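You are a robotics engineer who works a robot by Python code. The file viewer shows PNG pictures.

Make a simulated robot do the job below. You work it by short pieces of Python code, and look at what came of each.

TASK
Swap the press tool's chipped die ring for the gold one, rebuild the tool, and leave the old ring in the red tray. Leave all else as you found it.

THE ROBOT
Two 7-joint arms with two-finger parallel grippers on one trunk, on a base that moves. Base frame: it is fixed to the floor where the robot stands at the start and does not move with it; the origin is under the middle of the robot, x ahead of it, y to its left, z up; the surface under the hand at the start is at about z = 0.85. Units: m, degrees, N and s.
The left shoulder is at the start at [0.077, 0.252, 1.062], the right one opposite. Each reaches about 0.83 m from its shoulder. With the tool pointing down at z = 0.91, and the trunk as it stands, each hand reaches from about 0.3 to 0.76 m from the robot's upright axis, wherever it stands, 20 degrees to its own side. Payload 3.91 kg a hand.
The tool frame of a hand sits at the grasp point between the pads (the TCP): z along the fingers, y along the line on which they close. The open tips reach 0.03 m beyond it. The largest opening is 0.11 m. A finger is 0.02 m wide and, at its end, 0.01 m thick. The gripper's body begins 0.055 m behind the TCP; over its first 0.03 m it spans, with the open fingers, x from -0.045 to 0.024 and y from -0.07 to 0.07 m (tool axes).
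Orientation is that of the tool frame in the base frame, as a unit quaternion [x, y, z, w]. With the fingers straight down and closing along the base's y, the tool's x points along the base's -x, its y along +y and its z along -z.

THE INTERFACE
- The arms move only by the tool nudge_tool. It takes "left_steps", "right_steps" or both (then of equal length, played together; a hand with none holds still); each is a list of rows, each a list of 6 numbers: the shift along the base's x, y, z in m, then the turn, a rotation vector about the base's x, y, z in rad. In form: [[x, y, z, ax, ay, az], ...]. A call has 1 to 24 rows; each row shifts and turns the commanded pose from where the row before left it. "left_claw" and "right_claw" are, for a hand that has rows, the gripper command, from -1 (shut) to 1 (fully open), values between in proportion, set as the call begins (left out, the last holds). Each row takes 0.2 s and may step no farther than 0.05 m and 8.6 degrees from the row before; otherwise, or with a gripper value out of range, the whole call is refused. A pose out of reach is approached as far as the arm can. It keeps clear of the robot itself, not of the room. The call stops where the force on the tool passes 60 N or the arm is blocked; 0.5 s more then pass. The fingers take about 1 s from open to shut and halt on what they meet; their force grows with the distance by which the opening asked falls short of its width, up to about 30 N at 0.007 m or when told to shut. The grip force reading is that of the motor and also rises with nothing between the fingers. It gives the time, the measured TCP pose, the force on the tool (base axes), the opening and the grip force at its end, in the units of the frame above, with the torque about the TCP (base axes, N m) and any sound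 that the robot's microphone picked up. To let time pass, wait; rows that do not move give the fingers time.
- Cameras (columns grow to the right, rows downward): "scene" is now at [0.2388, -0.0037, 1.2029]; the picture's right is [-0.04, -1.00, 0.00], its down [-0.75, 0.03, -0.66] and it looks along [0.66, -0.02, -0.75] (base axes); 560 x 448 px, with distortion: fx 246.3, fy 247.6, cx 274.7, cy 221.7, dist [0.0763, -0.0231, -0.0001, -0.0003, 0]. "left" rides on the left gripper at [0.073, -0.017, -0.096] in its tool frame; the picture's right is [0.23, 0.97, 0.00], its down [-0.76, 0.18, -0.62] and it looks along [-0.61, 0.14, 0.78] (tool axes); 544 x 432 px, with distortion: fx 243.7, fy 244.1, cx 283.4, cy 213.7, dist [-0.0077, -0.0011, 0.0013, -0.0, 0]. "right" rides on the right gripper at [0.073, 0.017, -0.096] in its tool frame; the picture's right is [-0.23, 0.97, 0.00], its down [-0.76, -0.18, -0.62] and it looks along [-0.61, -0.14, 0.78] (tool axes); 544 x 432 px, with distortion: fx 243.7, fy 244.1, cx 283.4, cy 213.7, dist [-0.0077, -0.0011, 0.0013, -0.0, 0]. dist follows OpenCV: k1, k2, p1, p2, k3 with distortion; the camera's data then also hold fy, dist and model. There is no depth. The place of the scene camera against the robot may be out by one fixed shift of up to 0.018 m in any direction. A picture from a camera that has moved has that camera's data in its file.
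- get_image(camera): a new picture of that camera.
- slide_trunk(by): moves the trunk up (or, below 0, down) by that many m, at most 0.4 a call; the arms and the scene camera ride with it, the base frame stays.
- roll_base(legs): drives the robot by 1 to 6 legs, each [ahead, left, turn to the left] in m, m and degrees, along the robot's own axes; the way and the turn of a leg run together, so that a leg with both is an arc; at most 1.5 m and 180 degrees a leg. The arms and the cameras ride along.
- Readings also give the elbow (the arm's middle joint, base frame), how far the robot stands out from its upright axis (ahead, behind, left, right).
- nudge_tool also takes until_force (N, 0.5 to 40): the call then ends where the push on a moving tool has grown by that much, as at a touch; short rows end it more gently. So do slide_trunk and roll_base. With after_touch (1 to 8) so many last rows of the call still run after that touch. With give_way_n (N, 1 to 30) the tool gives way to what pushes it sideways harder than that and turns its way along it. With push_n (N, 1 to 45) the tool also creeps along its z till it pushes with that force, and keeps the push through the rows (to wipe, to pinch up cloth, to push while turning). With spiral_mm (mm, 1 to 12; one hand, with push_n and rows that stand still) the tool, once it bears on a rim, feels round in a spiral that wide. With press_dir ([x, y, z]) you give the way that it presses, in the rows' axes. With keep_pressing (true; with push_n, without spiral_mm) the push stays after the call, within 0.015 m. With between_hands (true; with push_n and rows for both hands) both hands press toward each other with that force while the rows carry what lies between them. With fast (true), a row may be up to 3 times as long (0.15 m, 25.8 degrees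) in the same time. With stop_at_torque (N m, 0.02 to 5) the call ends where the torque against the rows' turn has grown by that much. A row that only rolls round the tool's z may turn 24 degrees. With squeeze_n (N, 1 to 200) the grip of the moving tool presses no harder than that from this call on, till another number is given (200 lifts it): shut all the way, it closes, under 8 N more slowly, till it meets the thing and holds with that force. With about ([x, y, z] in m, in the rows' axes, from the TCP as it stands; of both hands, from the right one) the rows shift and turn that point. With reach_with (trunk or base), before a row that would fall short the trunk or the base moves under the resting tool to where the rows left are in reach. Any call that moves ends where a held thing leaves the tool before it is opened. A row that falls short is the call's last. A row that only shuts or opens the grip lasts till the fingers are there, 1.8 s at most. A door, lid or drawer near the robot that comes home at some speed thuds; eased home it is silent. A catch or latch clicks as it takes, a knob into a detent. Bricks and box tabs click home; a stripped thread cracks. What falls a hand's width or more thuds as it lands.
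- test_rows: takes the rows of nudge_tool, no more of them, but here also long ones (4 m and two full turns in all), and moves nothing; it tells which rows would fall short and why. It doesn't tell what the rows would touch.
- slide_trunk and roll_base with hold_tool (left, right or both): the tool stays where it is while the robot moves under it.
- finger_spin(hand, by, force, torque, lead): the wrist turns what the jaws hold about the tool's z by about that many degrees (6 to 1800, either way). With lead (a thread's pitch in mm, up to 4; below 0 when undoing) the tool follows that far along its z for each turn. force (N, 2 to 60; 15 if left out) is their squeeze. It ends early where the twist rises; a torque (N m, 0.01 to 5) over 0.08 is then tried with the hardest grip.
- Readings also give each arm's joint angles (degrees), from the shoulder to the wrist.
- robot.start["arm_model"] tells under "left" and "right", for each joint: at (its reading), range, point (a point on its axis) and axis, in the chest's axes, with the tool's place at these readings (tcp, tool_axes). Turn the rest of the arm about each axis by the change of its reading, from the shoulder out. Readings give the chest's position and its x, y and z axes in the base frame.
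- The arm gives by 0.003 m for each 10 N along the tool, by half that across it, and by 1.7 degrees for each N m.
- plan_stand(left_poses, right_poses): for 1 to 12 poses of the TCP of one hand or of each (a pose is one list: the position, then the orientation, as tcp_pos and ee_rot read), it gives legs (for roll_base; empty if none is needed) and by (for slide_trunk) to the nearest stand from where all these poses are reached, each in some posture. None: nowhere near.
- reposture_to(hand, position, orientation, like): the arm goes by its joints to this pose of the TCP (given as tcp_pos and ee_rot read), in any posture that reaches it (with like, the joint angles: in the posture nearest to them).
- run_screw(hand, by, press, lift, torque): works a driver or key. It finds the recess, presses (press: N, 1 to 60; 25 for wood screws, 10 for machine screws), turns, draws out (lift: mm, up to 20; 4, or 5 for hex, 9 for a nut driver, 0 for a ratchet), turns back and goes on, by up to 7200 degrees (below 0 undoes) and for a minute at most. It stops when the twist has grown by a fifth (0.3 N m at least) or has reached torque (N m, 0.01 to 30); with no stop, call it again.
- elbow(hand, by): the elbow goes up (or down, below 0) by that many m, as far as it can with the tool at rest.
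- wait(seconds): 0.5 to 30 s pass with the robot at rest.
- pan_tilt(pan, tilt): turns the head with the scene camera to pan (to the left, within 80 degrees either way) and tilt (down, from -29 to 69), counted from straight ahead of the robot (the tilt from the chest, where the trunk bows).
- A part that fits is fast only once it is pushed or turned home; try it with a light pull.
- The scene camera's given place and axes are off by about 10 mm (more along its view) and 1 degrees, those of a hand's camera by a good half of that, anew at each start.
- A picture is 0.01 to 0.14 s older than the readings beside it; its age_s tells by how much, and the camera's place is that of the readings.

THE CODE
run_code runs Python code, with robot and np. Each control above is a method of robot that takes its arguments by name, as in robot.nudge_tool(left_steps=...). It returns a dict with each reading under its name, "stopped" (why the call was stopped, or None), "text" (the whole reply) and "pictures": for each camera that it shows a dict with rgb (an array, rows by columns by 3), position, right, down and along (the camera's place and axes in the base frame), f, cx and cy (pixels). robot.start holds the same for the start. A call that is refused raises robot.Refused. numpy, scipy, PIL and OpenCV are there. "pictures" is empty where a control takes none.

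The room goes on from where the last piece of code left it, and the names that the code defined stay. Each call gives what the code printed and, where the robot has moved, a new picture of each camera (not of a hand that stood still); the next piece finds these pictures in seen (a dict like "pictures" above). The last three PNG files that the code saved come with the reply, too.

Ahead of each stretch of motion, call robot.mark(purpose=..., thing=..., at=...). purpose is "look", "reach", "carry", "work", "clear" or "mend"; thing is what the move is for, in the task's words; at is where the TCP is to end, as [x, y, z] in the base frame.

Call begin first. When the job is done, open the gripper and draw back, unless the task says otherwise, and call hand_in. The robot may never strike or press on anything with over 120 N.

Request:
begin()

```text
The code runs in /workdir/runs/start0.
clock: 0.0
left_tcp_pos: [0.4018, 0.1604, 1.0762]
left_ee_rot: [0.0, 1.0, -0.001, 0.0]
left_ft_force: [-0.1, -0.1, -0.5]
left_torque: [0.02, 0.01, -0.04]
left_grip_width: 0.1099
left_grip_force: 0.0
left_joint angles: [132.4, 36.9, -63.3, 115.2, -66.8, 115.2, -94.5]
left_elbow: [0.3516, 0.4315, 1.1275]
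right_tcp_pos: [0.3296, -0.1572, 1.0446]
right_ee_rot: [0.0, 1.0, 0.001, 0.0]
right_ft_force: [-0.9, -0.3, -0.2]
right_torque: [0.01, 0.02, -0.02]
right_grip_width: 0.11
right_grip_force: 0.0
right_joint angles: [124.7, 36.2, -55.0, 131.0, -62.7, 115.2, -78.3]
right_elbow: [0.3609, -0.4272, 1.0907]
trunk travel left (down, up): [-0.325, 0.189]
robot x, y, heading: [0.0006, 0.0002, -0.1]
stands out: [0.452, 0.311, 0.505, 0.505]
chest position: [0.0605, -0.0005, 1.073]
chest axes: [[0.8457, 0.0, -0.5337], [0.0, 1.0, 0.0], [0.5337, 0.0, 0.8457]]
head pan, tilt: [-2.2, 48.6]
at 0 s; pictures: scene, right, left
```

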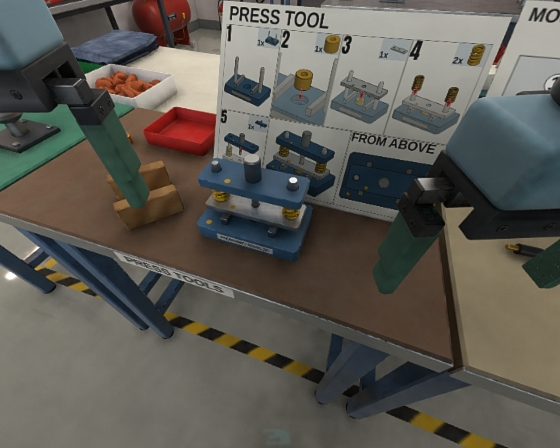

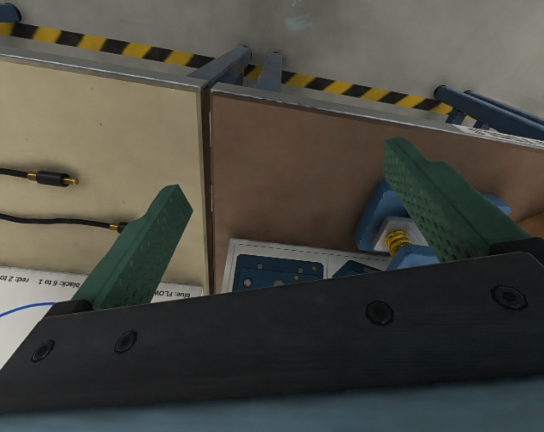

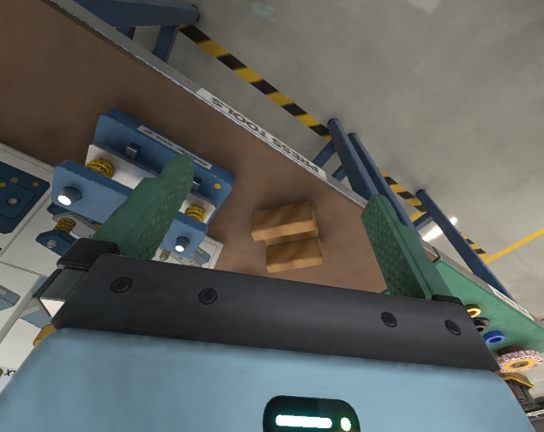

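```python
from PIL import Image
import cv2
print(robot.start.keys())
P=robot.start['pictures']
for k,v in P.items():
    print(k,{a:(b if a!='rgb' else b.shape) for a,b in v.items()})
def crop(p,box,s,name):
    im=Image.fromarray(p['rgb'] if isinstance(p,dict) else p).crop(box)
    im=im.resize((im.width*s,im.height*s),Image.LANCZOS); im.save(name)
crop(P['scene'],(200,0,520,230),4,'a.png')
crop(P['scene'],(80,90,340,290),5,'b.png')
crop(P['left'],(0,80,340,380),4,'c.png')
print(robot.start['arm_model'])
```

```text
dict_keys(['stopped', 'text', 'clock', 'left_tcp_pos', 'left_ee_rot', 'left_ft_force', 'left_torque', 'left_grip_width', 'left_grip_force', 'left_joint angles', 'left_elbow', 'right_tcp_pos', 'right_ee_rot', 'right_ft_force', 'right_torque', 'right_grip_width', 'right_grip_force', 'right_joint angles', 'right_elbow', 'trunk travel left (down, up)', 'robot x, y, heading', 'stands out', 'chest position', 'chest axes', 'head pan, tilt', 'pictures', 'arm_model'])
scene {'position': array([ 0.2388, -0.0037,  1.2029]), 'right': array([-0.0377, -0.9993,  0.    ]), 'down': array([-0.7499,  0.0283, -0.661 ]), 'along': array([ 0.6605, -0.0249, -0.7504]), 'f': 246.3, 'cx': 274.7, 'cy': 221.7, 'fy': 247.6, 'dist': array([ 0.0763, -0.0231, -0.0001, -0.0003,  0.    ]), 'model': 'radial', 'age_s': 0.087, 'rgb': (448, 560, 3)}
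right {'position': array([ 0.2573, -0.1415,  1.1411]), 'right': array([ 2.257e-01,  9.742e-01, -8.000e-04]), 'down': array([ 0.7633, -0.1762,  0.6216]), 'along': array([ 0.6054, -0.1408, -0.7834]), 'f': 243.7, 'cx': 283.4, 'cy': 213.7, 'fy': 244.1, 'dist': array([-0.0077, -0.0011,  0.0013, -0.    ,  0.    ]), 'model': 'radial', 'age_s': 0.088, 'rgb': (432, 544, 3)}
left {'position': array([0.3278, 0.1445, 1.1722]), 'right': array([-2.288e-01,  9.734e-01,  8.000e-04]), 'down': array([0.7616, 0.1785, 0.623 ]), 'along': array([ 0.6064,  0.1431, -0.7822]), 'f': 243.7, 'cx': 283.4, 'cy': 213.7, 'fy': 244.1, 'dist': array([-0.0077, -0.0011,  0.0013, -0.    ,  0.    ]), 'model': 'radial', 'age_s': 0.093, 'rgb': (432, 544, 3)}
{'left': {'at': [132.41, 36.92, -63.33, 115.21, -66.82, 115.16, -94.48], 'range': [[-66.0, 170.0], [-23.0, 147.0], [-147.0, 147.0], [2.0, 144.0], [-164.0, 164.0], [-115.0, 115.0], [-172.0, 172.0]], 'point': [[0.02, 0.182, 0.0], [0.02, 0.252, 0.0], [0.0789, 0.312, 0.0538], [0.2192, 0.4305, 0.2003], [0.2201, 0.349, 0.2629], [0.1852, 0.1605, 0.3459], [0.2146, 0.1605, 0.2994]], 'axis': [[0.0, -1.0, 0.0], [-0.6745, 0.0, 0.7383], [-0.5903, -0.6007, -0.5392], [0.8018, -0.3588, -0.4779], [0.1667, 0.9022, -0.3977], [0.8431, 0.0786, 0.5319], [-0.5336, 0.0002, 0.8458]], 'slides': [False, False, False, False, False, False, False], 'tcp': [0.2866, 0.1604, 0.1852], 'tool_axes': [[-0.8458, -0.0005, -0.5336], [-0.0003, 1.0, -0.0004], [0.5336, -0.0002, -0.8458]]}, 'right': {'at': [124.74, 36.2, -55.02, 131.01, -62.65, 115.16, -78.33], 'range': [[-66.0, 170.0], [-23.0, 147.0], [-147.0, 147.0], [2.0, 144.0], [-164.0, 164.0], [-115.0, 115.0], [-172.0, 172.0]], 'point': [[0.02, -0.182, 0.0], [0.02, -0.252, 0.0], [0.0862, -0.311, 0.0459], [0.2428, -0.4287, 0.1755], [0.2217, -0.342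, 0.2263], [0.142, -0.1568, 0.281], [0.1713, -0.1568, 0.2345]], 'axis': [[0.0, -1.0, 0.0], [0.5699, 0.0, -0.8217], [0.663, -0.5907, 0.4599], [-0.7452, -0.4626, 0.4802], [-0.3815, 0.8865, 0.2619], [-0.8281, -0.2019, -0.5229], [0.5339, 0.0, -0.8455]], 'slides': [False, False, False, False, False, False, False], 'tcp': [0.2434, -0.1568, 0.1204], 'tool_axes': [[-0.8455, 0.0003, -0.5339], [0.0002, 1.0, 0.0002], [0.5339, 0.0, -0.8455]]}}
at 0 s; pictures: a.png, b.png, c.png
```

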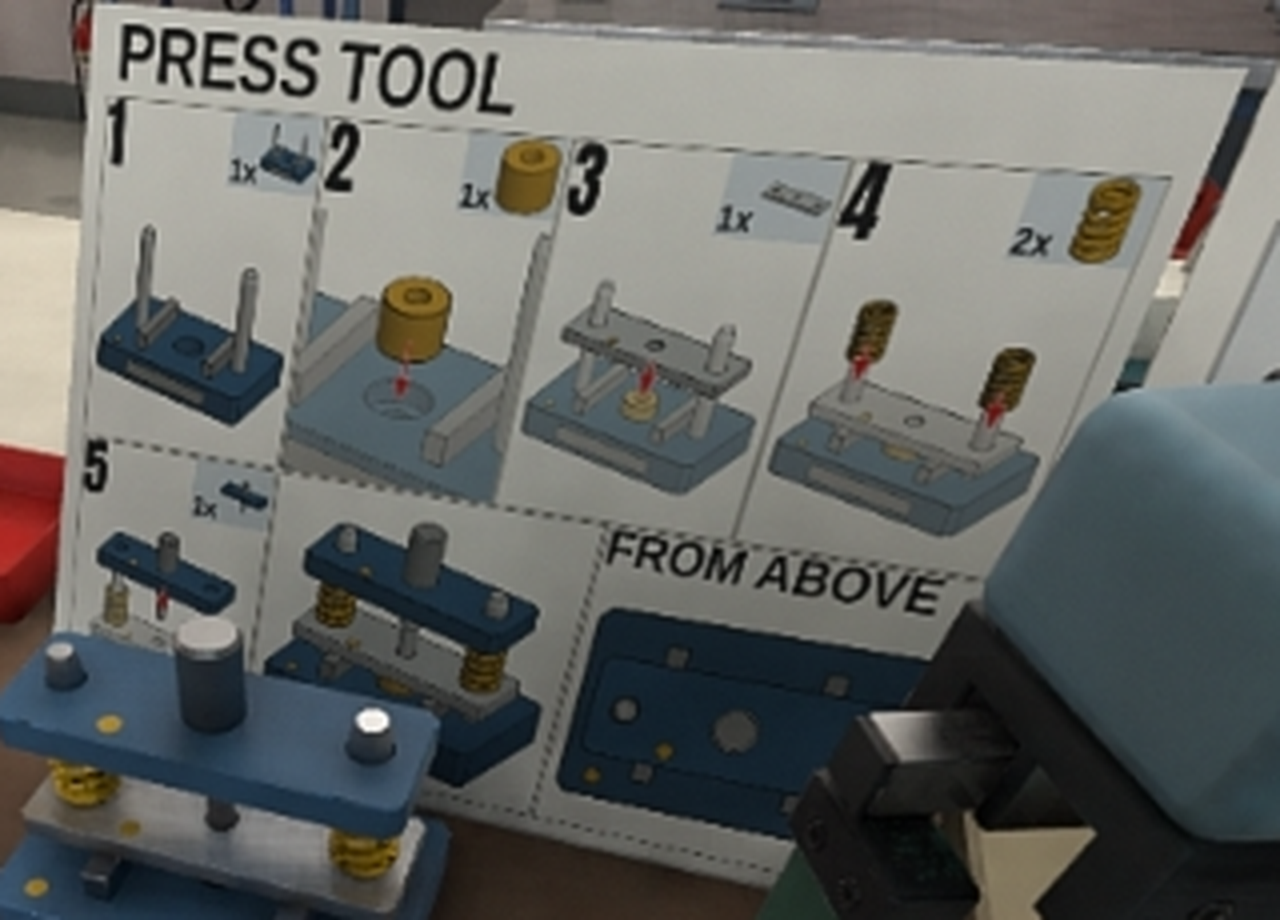

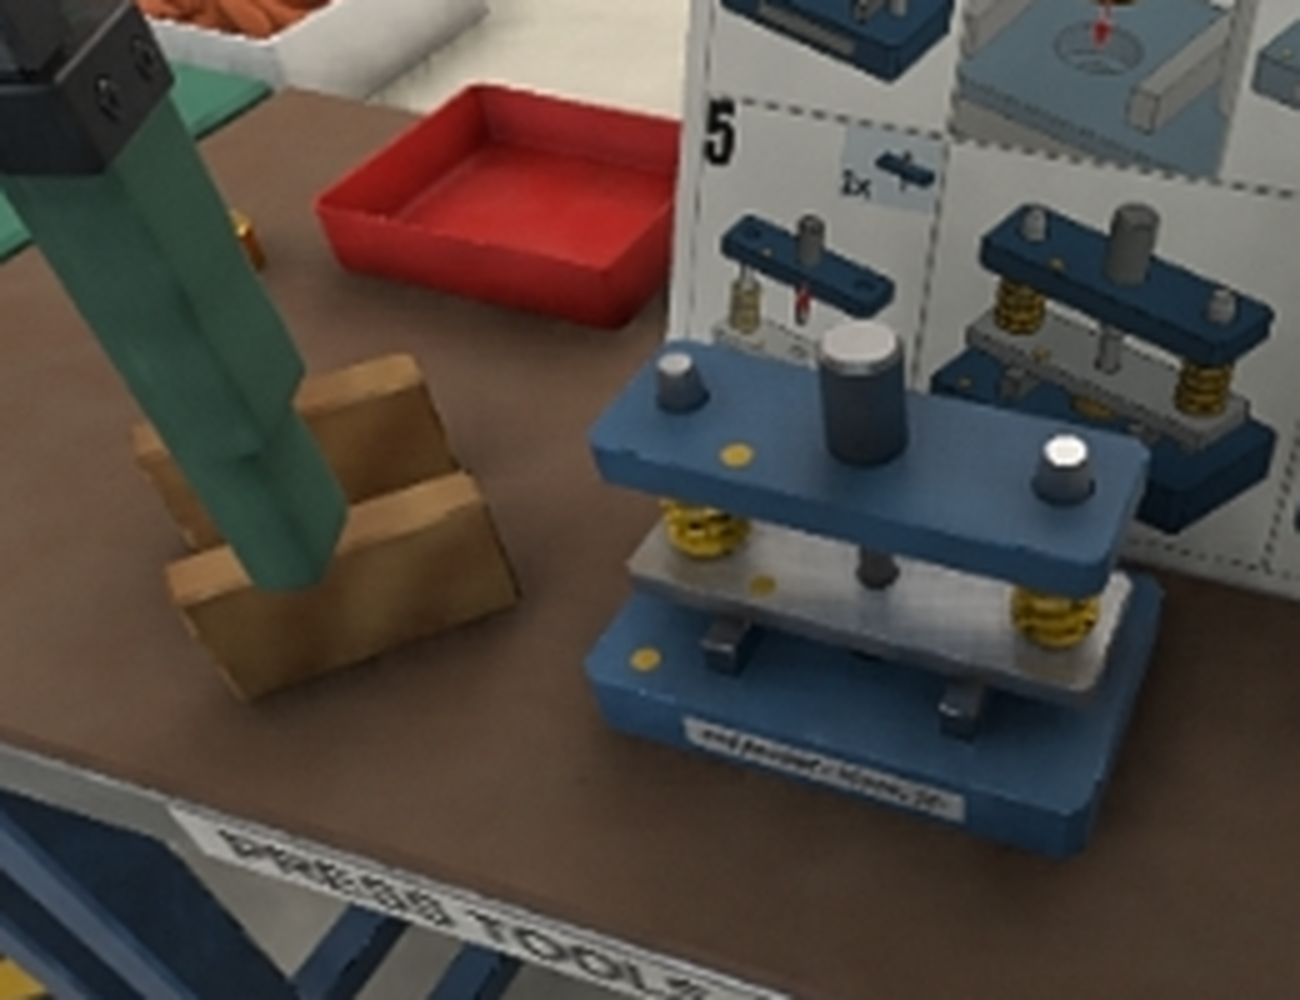

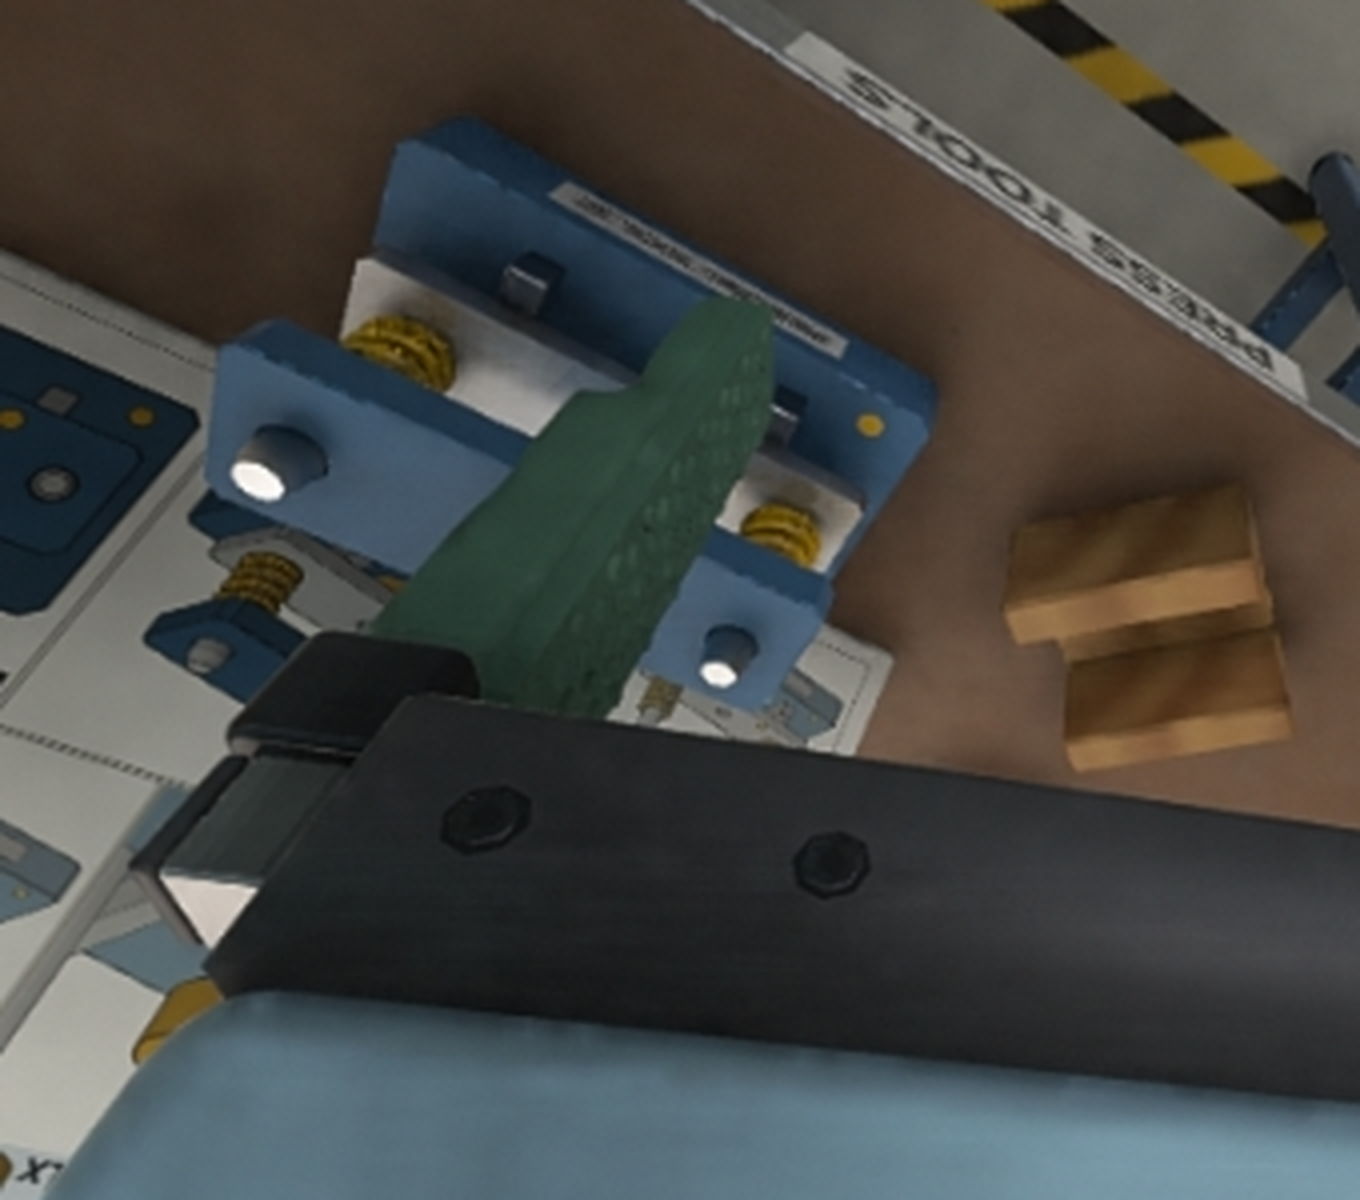

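```python
from scipy.spatial.transform import Rotation as Rot
np.set_printoptions(precision=4,suppress=True)
def Kof(p): return np.array([[p['f'],0,p['cx']],[0,p['fy'],p['cy']],[0,0,1.]])
def Rof(p):
    M=np.array([p['right'],p['down'],p['along']]).T
    U,_,V=np.linalg.svd(M); return U@V
def ray(p,uv):
    n=cv2.undistortPoints(np.array([[uv]],float),Kof(p),np.array(p['dist'],float))[0,0]
    d=Rof(p)@np.array([n[0],n[1],1.]); return np.array(p['position'],float),d/np.linalg.norm(d)
def onz(p,uv,z):
    o,d=ray(p,uv); return o+d*(z-o[2])/d[2]
def proj(p,X):
    X=np.atleast_2d(np.array(X,float))
    c=(X-p['position'])@Rof(p)
    return cv2.projectPoints(c,np.zeros(3),np.zeros(3),Kof(p),np.array(p['dist'],float))[0][:,0]
def tri(*obs):
    A=np.zeros((3,3));b=np.zeros(3);rs=[]
    for p,uv in obs:
        o,d=ray(p,uv);M=np.eye(3)-np.outer(d,d);A+=M;b+=M@o;rs.append((o,M))
    X=np.linalg.solve(A,b)
    return X,[round(float(np.linalg.norm(M@(X-o))),4) for o,M in rs]
S,L,R=P['scene'],P['left'],P['right']
def sb(x,y): return (80+x/5-.5,90+y/5-.5)
def lc(x,y): return (x/4-.5,80+y/4-.5)
print('pillar R',tri((S,sb(1066,451)),(L,lc(258,481))))
print('pillar L',tri((S,sb(674,364)),(L,lc(718,673))))
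print('dot base',tri((S,sb(645,659)),(L,lc(870,425))))
print('rail R',tri((S,sb(958,708)),(L,lc(525,275))))
print('block near R top',tri((S,sb(475,490)),(L,lc(1005,605))))
print('block near L bot',tri((S,sb(247,698)),(L,lc(1243,485))))
print('block near R bot',tri((S,sb(518,598)),(L,lc(1013,525))))
print('block near L top',tri((S,sb(172,598)),(L,lc(1255,560))))
print('block far R top',tri((S,sb(410,355)),(L,lc(1080,770))))
print('block far L top',tri((S,sb(133,428)),(L,lc(1292,735))))
for uv in [(0,215),(230,298),(460,370),(445,215),(135,108)]:
    print(uv,onz(S,uv,0.85))
crop(R,(200,100,544,320),4,'a.png')
crop(S,(0,0,280,260),4,'b.png')
crop(S,(190,140,330,270),8,'c.png')
```

```text
pillar R (array([ 0.5176, -0.0398,  0.9732]), [0.0023, 0.0023])
pillar L (array([0.5529, 0.0752, 0.9812]), [0.0017, 0.0017])
dot base (array([0.5197, 0.0974, 0.8899]), [0.0003, 0.0003])
rail R (array([ 0.4876, -0.0069,  0.8958]), [0.0014, 0.0014])
block near R top (array([0.5607, 0.1521, 0.9265]), [0.0026, 0.0026])
block near L bot (array([0.5239, 0.2333, 0.8733]), [0.002, 0.002])
block near R bot (array([0.5618, 0.1513, 0.8773]), [0.0003, 0.0003])
block near L top (array([0.5167, 0.2296, 0.9278]), [0.001, 0.001])
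block far R top (array([0.6471, 0.196 , 0.9212]), [0.0012, 0.0012])
block far L top (array([0.5896, 0.2661, 0.9346]), [0.0004, 0.0004])
(0, 215) [0.5849 0.4911 0.85  ]
(230, 298) [0.4012 0.0569 0.85  ]
(460, 370) [ 0.3028 -0.231   0.85  ]
(445, 215) [ 0.5541 -0.3392  0.85  ]
(135, 108) [1.0231 0.3914 0.85  ]
at 0 s; pictures: a.png, b.png, c.png
```

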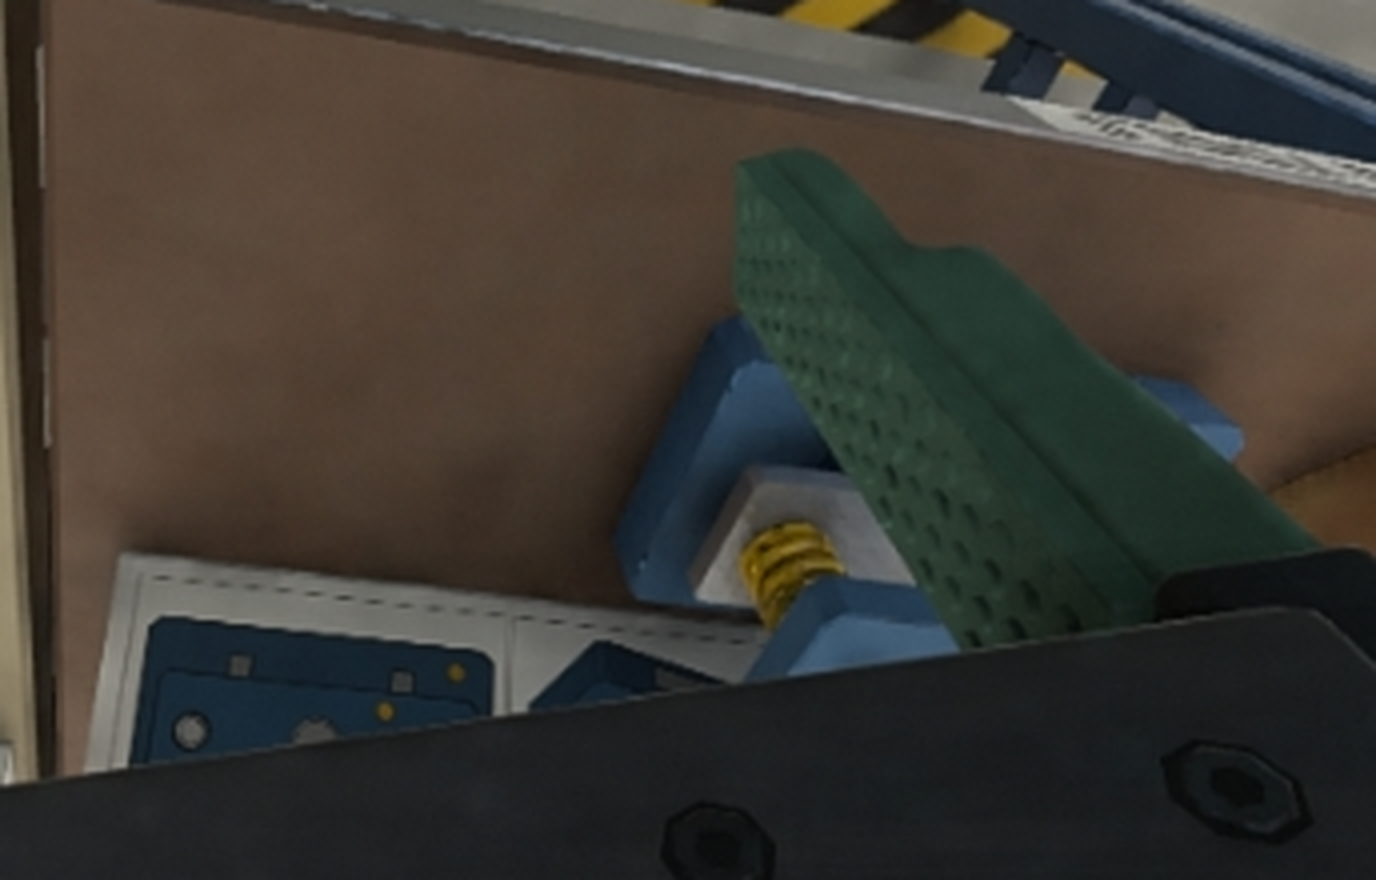

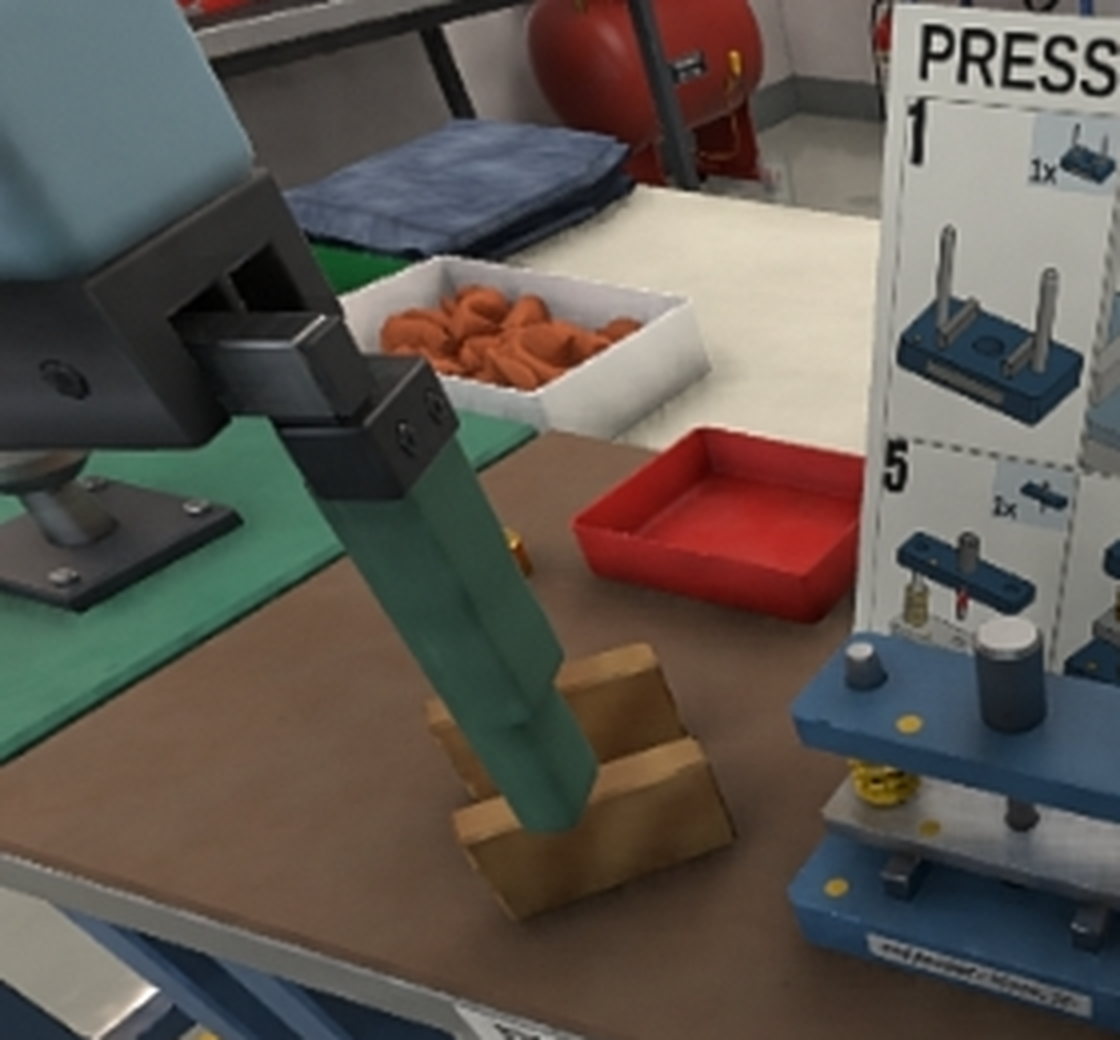

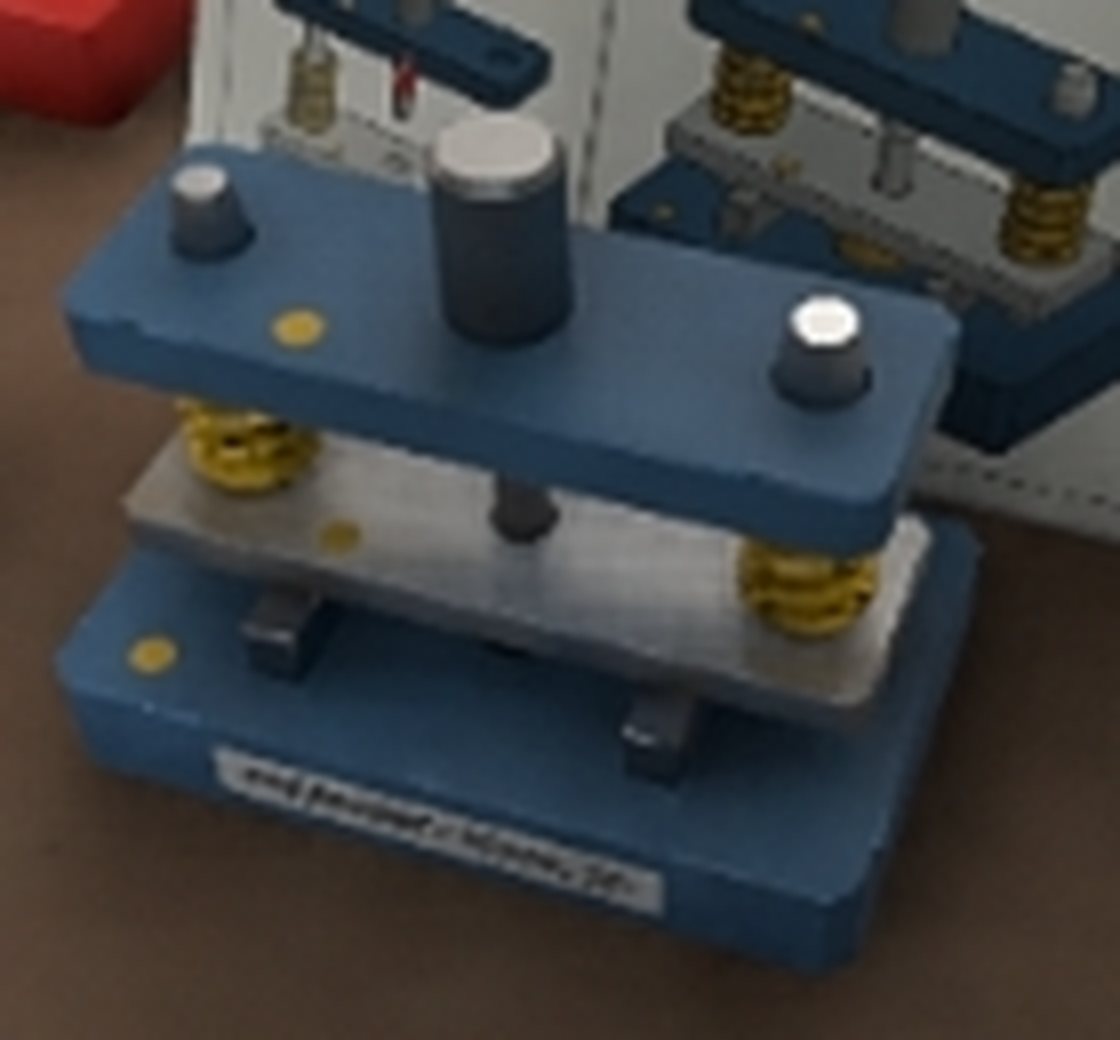

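```python
def rc(x,y): return (200+x/4-.5,100+y/4-.5)
for z in (0.85,0.86,0.87):
    BL=onz(L,lc(892,655),z); BR=onz(R,rc(122,553),z)
    print(z,BL,BR,np.linalg.norm(BL-BR), onz(S,sb(1290,600),z), onz(R,rc(760,625),z))
z=0.86
BL=onz(L,lc(892,655),z); BR=onz(R,rc(122,553),z)
e=(BL-BR)/np.linalg.norm(BL-BR)
for uv,B in (((223,1),BL),((511,17),BR)):
    o,d=ray(S,uv); t=((B-o)@e)/(d@e); print('top',o+t*d)
print('table corner R',tri((S,(463,370)),(R,(211,88))))
print('label corners',tri((S,sb(168,803)),(L,lc(1300,362))))
print('base corner',tri((S,(190+830/8-.5,140+972/8-.5)),(L,lc(465,116)),(R,rc(735,317))))
for uv in [(143,130),(175,107),(202,145)]:
    print('tray rim',onz(S,uv,0.89))
print('tray foot',onz(S,(150,143),.86),onz(S,(203,155),.86))
print('gold',onz(S,(128,142),.86))
def qyaw(a):  # fingers down, a = turn about base z from default
    return (Rot.from_euler('z',a,degrees=True)*Rot.from_quat([0,1,0,0])).as_quat()
def pose(p,a): return list(map(float,p))+list(map(float,qyaw(a)))
print(robot.plan_stand(left_poses=[pose([.535,.018,.99],-18),pose([.535,.018,1.08],-18),pose([.535,.018,.92],-18),pose([.58,.21,.97],-60),pose([.80,.35,.9],0),pose([.8,.22,.92],0)],right_poses=[pose([.535,.018,.93],72),pose([.535,.018,1.05],72),pose([.45,-.18,.9],-18)]))
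```

```text
0.85 [0.6722 0.1087 0.85  ] [ 0.5118 -0.2914  0.85  ] 0.4310154351645509 [ 0.5768 -0.1413  0.85  ] [ 0.6166 -0.0324  0.85  ]
0.86 [0.6615 0.1098 0.86  ] [ 0.503  -0.2862  0.86  ] 0.42654419494582324 [ 0.5672 -0.1374  0.86  ] [ 0.6042 -0.0362  0.86  ]
0.87 [0.6508 0.1109 0.87  ] [ 0.4943 -0.2811  0.87  ] 0.4220731771635146 [ 0.5577 -0.1335  0.87  ] [ 0.5919 -0.0399  0.87  ]
top [0.7866 0.0597 1.1246]
top [ 0.6978 -0.3642  1.1135]
table corner R (array([ 0.297, -0.227,  0.862]), [0.0036, 0.0036])
label corners (array([0.4659, 0.2311, 0.8892]), [0.0016, 0.0016])
base corner (array([ 0.4619, -0.0441,  0.844 ]), [0.0027, 0.0011, 0.0036])
tray rim [0.8195 0.2926 0.89  ]
tray rim [0.9415 0.2436 0.89  ]
tray rim [0.7528 0.1433 0.89  ]
tray foot [0.8124 0.2859 0.86  ] [0.7588 0.1486 0.86  ]
gold [0.817  0.3397 0.86  ]
{'stopped': None, 'text': 'legs: [[0.15, 0.075, 0.0], [0.0, 0.0, -15.0]]\nby: 0.0', 'legs': [[0.15, 0.075, 0.0], [0.0, 0.0, -15.0]], 'by': 0.0, 'pictures': {}}
at 0 s; pictures: scene
```

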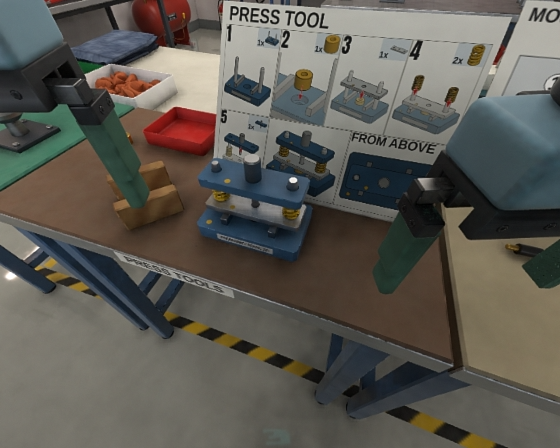

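```python
from scipy.optimize import least_squares
AM=robot.start['arm_model']
def fk(h,q,pts=False):
    m=AM[h]; Rm=np.eye(3); t=np.zeros(3); J=[]
    for a0,a,p,ax in zip(m['at'],q,m['point'],m['axis']):
        p=np.array(p);ax=np.array(ax)/np.linalg.norm(ax)
        J.append(Rm@p+t)
        r=Rot.from_rotvec(ax*np.radians(a-a0)).as_matrix()
        t=t+Rm@(p-r@p); Rm=Rm@r
    X=Rm@np.array(m['tcp'])+t; O=Rm@np.array(m['tool_axes']).T
    return (X,O,J) if pts else (X,O)
CP=np.array(robot.start['chest position']); CA=np.array(robot.start['chest axes']).T
def ik(h,p,yaw,stand,dz=0,q0=None):
    Rb=Rot.from_euler('z',stand[2],degrees=True).as_matrix()
    pc=CA.T@(Rb.T@(np.array(p)-[stand[0],stand[1],dz])-CP)
    Oc=CA.T@Rb.T@Rot.from_quat(qyaw(yaw)).as_matrix()
    rg=np.array(AM[h]['range']); q0=np.clip(np.array(AM[h]['at'] if q0 is None else q0),rg[:,0]+1,rg[:,1]-1)
    def f(q):
        X,O=fk(h,q); return np.r_[(X-pc)*1000,Rot.from_matrix(O@Oc.T).as_rotvec()*300,(q-q0)[:6]*0.003,max(0,q[5]-105)*0.03]
    s=least_squares(f,q0,bounds=(rg[:,0],rg[:,1]))
    X,O,J=fk(h,s.x,True)
    el=Rb@(CA@J[3]+CP)+[stand[0],stand[1],dz]
    return np.round(s.x),round(float(np.linalg.norm(s.fun[:6])),1),np.round(el,2)
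print(onz(S,(30,135),.86))
for stand in [(0.12,0.23,-22)]:
  for dz in (0,0.06):
    print(stand,dz)
    for h,p,y in [('left',[.535,.018,1.08],70),('left',[.535,.018,.92],70),('left',[.58,.21,1.07],27),('left',[.817,.34,.89],70),('left',[.82,.21,.90],70),('left',[.82,.21,.97],70),('right',[.535,.018,.93],-110),('right',[.535,.018,1.04],-110),('right',[.535,.018,1.04],70),('right',[.45,-.15,.89],-110)]:
        print(h,p,y,*ik(h,p,y,stand,dz))
```

```text
[0.8493 0.5825 0.86  ]
(0.12, 0.23, -22) 0
left [0.535, 0.018, 1.08] 70 [142.   4. -78.  80. -72. 105.  -7.] 0.0 [0.57 0.31 1.18]
left [0.535, 0.018, 0.92] 70 [122.   6. -81.  92. -90.  99.  -2.] 0.0 [0.6  0.32 1.06]
left [0.58, 0.21, 1.07] 27 [143.  38. -80. 109. -66. 105. -55.] 0.0 [0.6  0.5  1.17]
left [0.817, 0.34, 0.89] 70 [117.  48. -79.  77. -95.  97. -60.] 0.0 [0.6  0.55 1.05]
left [0.82, 0.21, 0.9] 70 [121.  29. -82.  62. -95.  96. -55.] 0.0 [0.62 0.44 1.06]
left [0.82, 0.21, 0.97] 70 [127.  27. -81.  59. -92. 102. -56.] 0.0 [0.62 0.43 1.1 ]
right [0.535, 0.018, 0.93] -110 [118.  19. -75. 103. -91. 104.  -8.] 0.0 [ 0.37 -0.23  1.04]
right [0.535, 0.018, 1.04] -110 [135.  18. -77.  96. -75. 105. -10.] 0.0 [ 0.36 -0.22  1.14]
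right [0.535, 0.018, 1.04] 70 [ 125.   15.  -64.  105.  -81.  115. -172.] 57.3 [ 0.38 -0.21  1.09]
right [0.45, -0.15, 0.89] -110 [107.  51. -69. 120. -93. 103. -25.] 0.0 [ 0.22 -0.34  1.01]
(0.12, 0.23, -22) 0.06
left [0.535, 0.018, 1.08] 70 [132.   5. -76.  87. -81. 105.  -4.] 0.0 [0.59 0.31 1.19]
left [0.535, 0.018, 0.92] 70 [116.   7. -85.  93. -96.  94.  -3.] 0.0 [0.6  0.32 1.09]
left [0.58, 0.21, 1.07] 27 [131.  39. -75. 115. -75. 105. -52.] 0.0 [0.61 0.5  1.17]
left [0.817, 0.34, 0.89] 70 [112.  48. -80.  76. -97.  90. -60.] 0.0 [0.6  0.55 1.08]
left [0.82, 0.21, 0.9] 70 [116.  29. -83.  62. -97.  90. -55.] 0.0 [0.62 0.44 1.09]
left [0.82, 0.21, 0.97] 70 [122.  29. -82.  62. -94.  97. -55.] 0.0 [0.62 0.44 1.12]
right [0.535, 0.018, 0.93] -110 [112.  20. -79. 104. -97. 100.  -9.] 0.0 [ 0.36 -0.23  1.07]
right [0.535, 0.018, 1.04] -110 [125.  19. -75. 101. -84. 105.  -8.] 0.0 [ 0.37 -0.23  1.15]
right [0.535, 0.018, 1.04] 70 [ 117.   15.  -65.  109.  -89.  115. -172.] 56.6 [ 0.38 -0.21  1.1 ]
right [0.45, -0.15, 0.89] -110 [ 102.   52.  -73.  120. -101.   97.  -26.] 0.0 [ 0.21 -0.34  1.05]
at 0 s; pictures: none, as the robot has not moved
```

```python
robot.mark(purpose="look",thing="bench left of the press tool",at=[0.4018,0.1604,1.0762])
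r=robot.pan_tilt(pan=16,tilt=46)
print(r['text'])
S1=robot.get_image(camera='scene')['pictures']['scene']
crop(S1,(0,0,560,300),2,'a.png')
```

```text
clock: 1.2
left_tcp_pos: [0.4018, 0.1604, 1.0761]
left_ee_rot: [0.0, 1.0, -0.001, 0.0]
left_ft_force: [0.0, 0.2, -0.6]
left_torque: [0.0, -0.04, -0.01]
left_grip_width: 0.1099
left_grip_force: 0.1
left_joint angles: [132.4, 36.9, -63.3, 115.2, -66.8, 115.2, -94.5]
left_elbow: [0.3516, 0.4315, 1.1275]
right_tcp_pos: [0.3296, -0.1572, 1.0446]
right_ee_rot: [0.0, 1.0, 0.001, 0.0]
right_ft_force: [0.2, 0.0, -0.1]
right_torque: [0.03, -0.04, -0.01]
right_grip_width: 0.11
right_grip_force: 0.1
right_joint angles: [124.7, 36.2, -55.0, 131.0, -62.7, 115.2, -78.3]
right_elbow: [0.3609, -0.4272, 1.0907]
trunk travel left (down, up): [-0.325, 0.189]
robot x, y, heading: [0.0006, 0.0002, -0.1]
stands out: [0.452, 0.311, 0.505, 0.505]
chest position: [0.0605, -0.0005, 1.073]
chest axes: [[0.8457, 0.0, -0.5337], [0.0, 1.0, 0.0], [0.5337, 0.0, 0.8457]]
head pan, tilt: [16.0, 46.1]
at 1 s; pictures: scene, a.png
```

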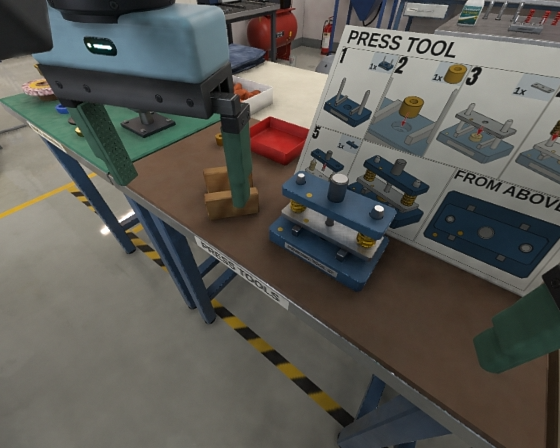

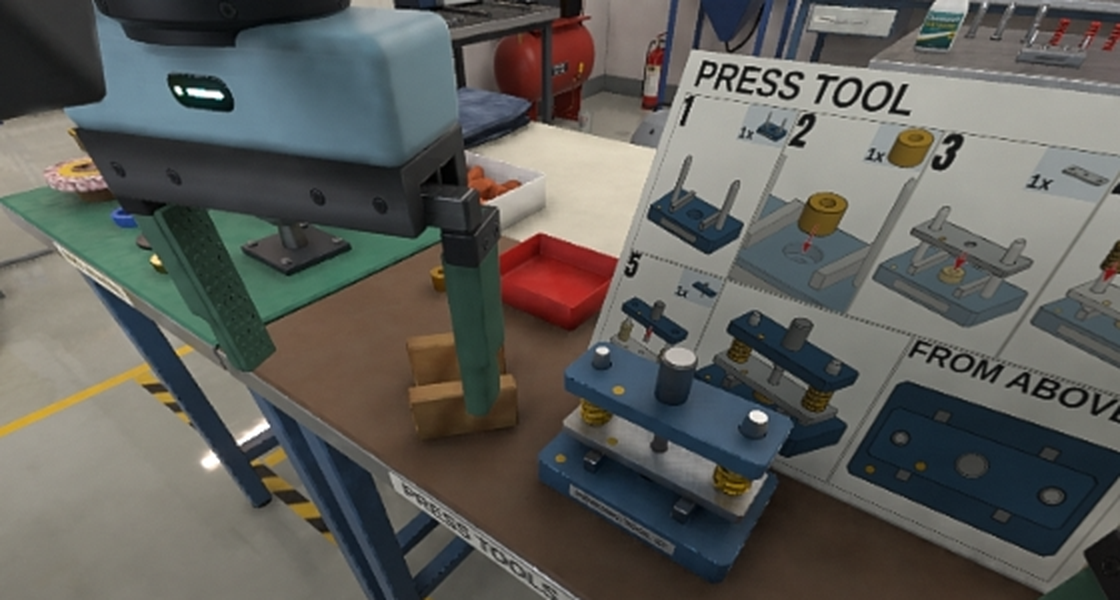

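```python
robot.mark(purpose="reach",thing="press tool",at=[0.55,0.23,1.076])
r=robot.roll_base(legs=[[0.075,0.25,-22]])
print(r['text'])
```

```text
clock: 4.1
left_tcp_pos: [0.5519, 0.222, 1.0777]
left_ee_rot: [0.194, 0.981, 0.0, 0.0]
left_ft_force: [-0.1, -0.4, 0.0]
left_torque: [-0.02, 0.01, 0.01]
left_grip_width: 0.1099
left_grip_force: 0.1
left_joint angles: [132.4, 36.9, -63.3, 115.2, -66.8, 115.2, -94.5]
left_elbow: [0.6088, 0.4921, 1.1255]
right_tcp_pos: [0.3654, -0.0436, 1.0456]
right_ee_rot: [0.195, 0.981, 0.0, 0.0]
right_ft_force: [0.0, -0.4, 0.7]
right_torque: [0.01, -0.02, -0.01]
right_grip_width: 0.11
right_grip_force: 0.1
right_joint angles: [124.7, 36.2, -55.0, 131.0, -62.6, 115.2, -78.3]
right_elbow: [0.2885, -0.3065, 1.0937]
trunk travel left (down, up): [-0.325, 0.189]
robot x, y, heading: [0.1213, 0.2257, -22.4]
stands out: [0.452, 0.312, 0.504, 0.506]
chest position: [0.1736, 0.2027, 1.0728]
chest axes: [[0.7822, -0.3221, -0.5334], [0.381, 0.9246, 0.0005], [0.493, -0.2036, 0.8459]]
head pan, tilt: [16.0, 46.1]
at 4 s; pictures: scene, right, left
```

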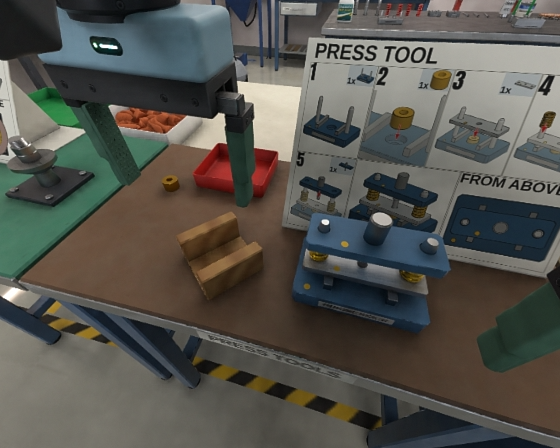

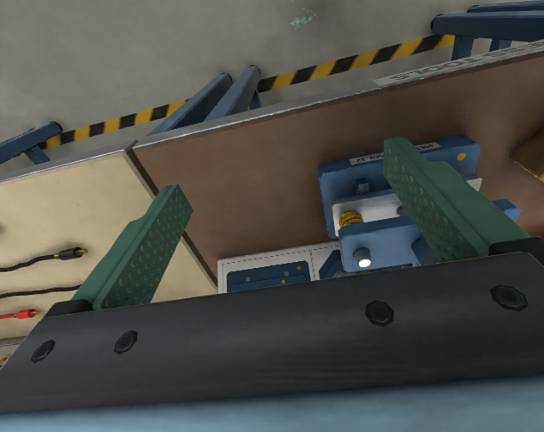

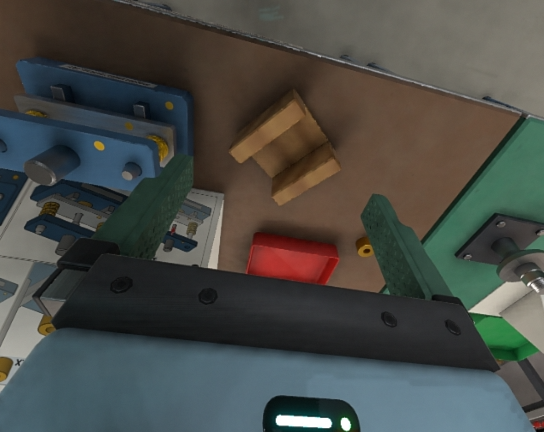

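```python
S2,L2,R2=seen['scene'],seen['left'],seen['right']
r2=r
def zoom(p,box,s,name,pts=None,gain=1.0,step=10):
    from PIL import ImageDraw
    a=np.clip(p['rgb'].astype(float)*gain,0,255).astype(np.uint8)
    im=Image.fromarray(a).crop(box); im=im.resize((im.width*s,im.height*s),Image.BICUBIC)
    d=ImageDraw.Draw(im)
    for x in range((box[0]//step+1)*step,box[2],step):
        X=(x-box[0]+.5)*s; d.line([X,0,X,6],fill='white'); d.text((X-8,7),str(x),fill='white')
    for y in range((box[1]//step+1)*step,box[3],step):
        Y=(y-box[1]+.5)*s; d.line([0,Y,6,Y],fill='white'); d.text((8,Y-5),str(y),fill='white')
    if pts is not None:
        for u,v in pts:
            X=(u-box[0]+.5)*s;Y=(v-box[1]+.5)*s; d.ellipse([X-1.5,Y-1.5,X+1.5,Y+1.5],fill=(255,0,255))
    im.save(name)
zoom(S2,(280,200,460,340),7,'a.png',gain=1.4)
zoom(L2,(0,50,210,220),6,'b.png',gain=1.4)
zoom(R2,(310,120,530,280),6,'c.png',gain=1.4)
```

```text
at 4 s; pictures: a.png, b.png, c.png
```

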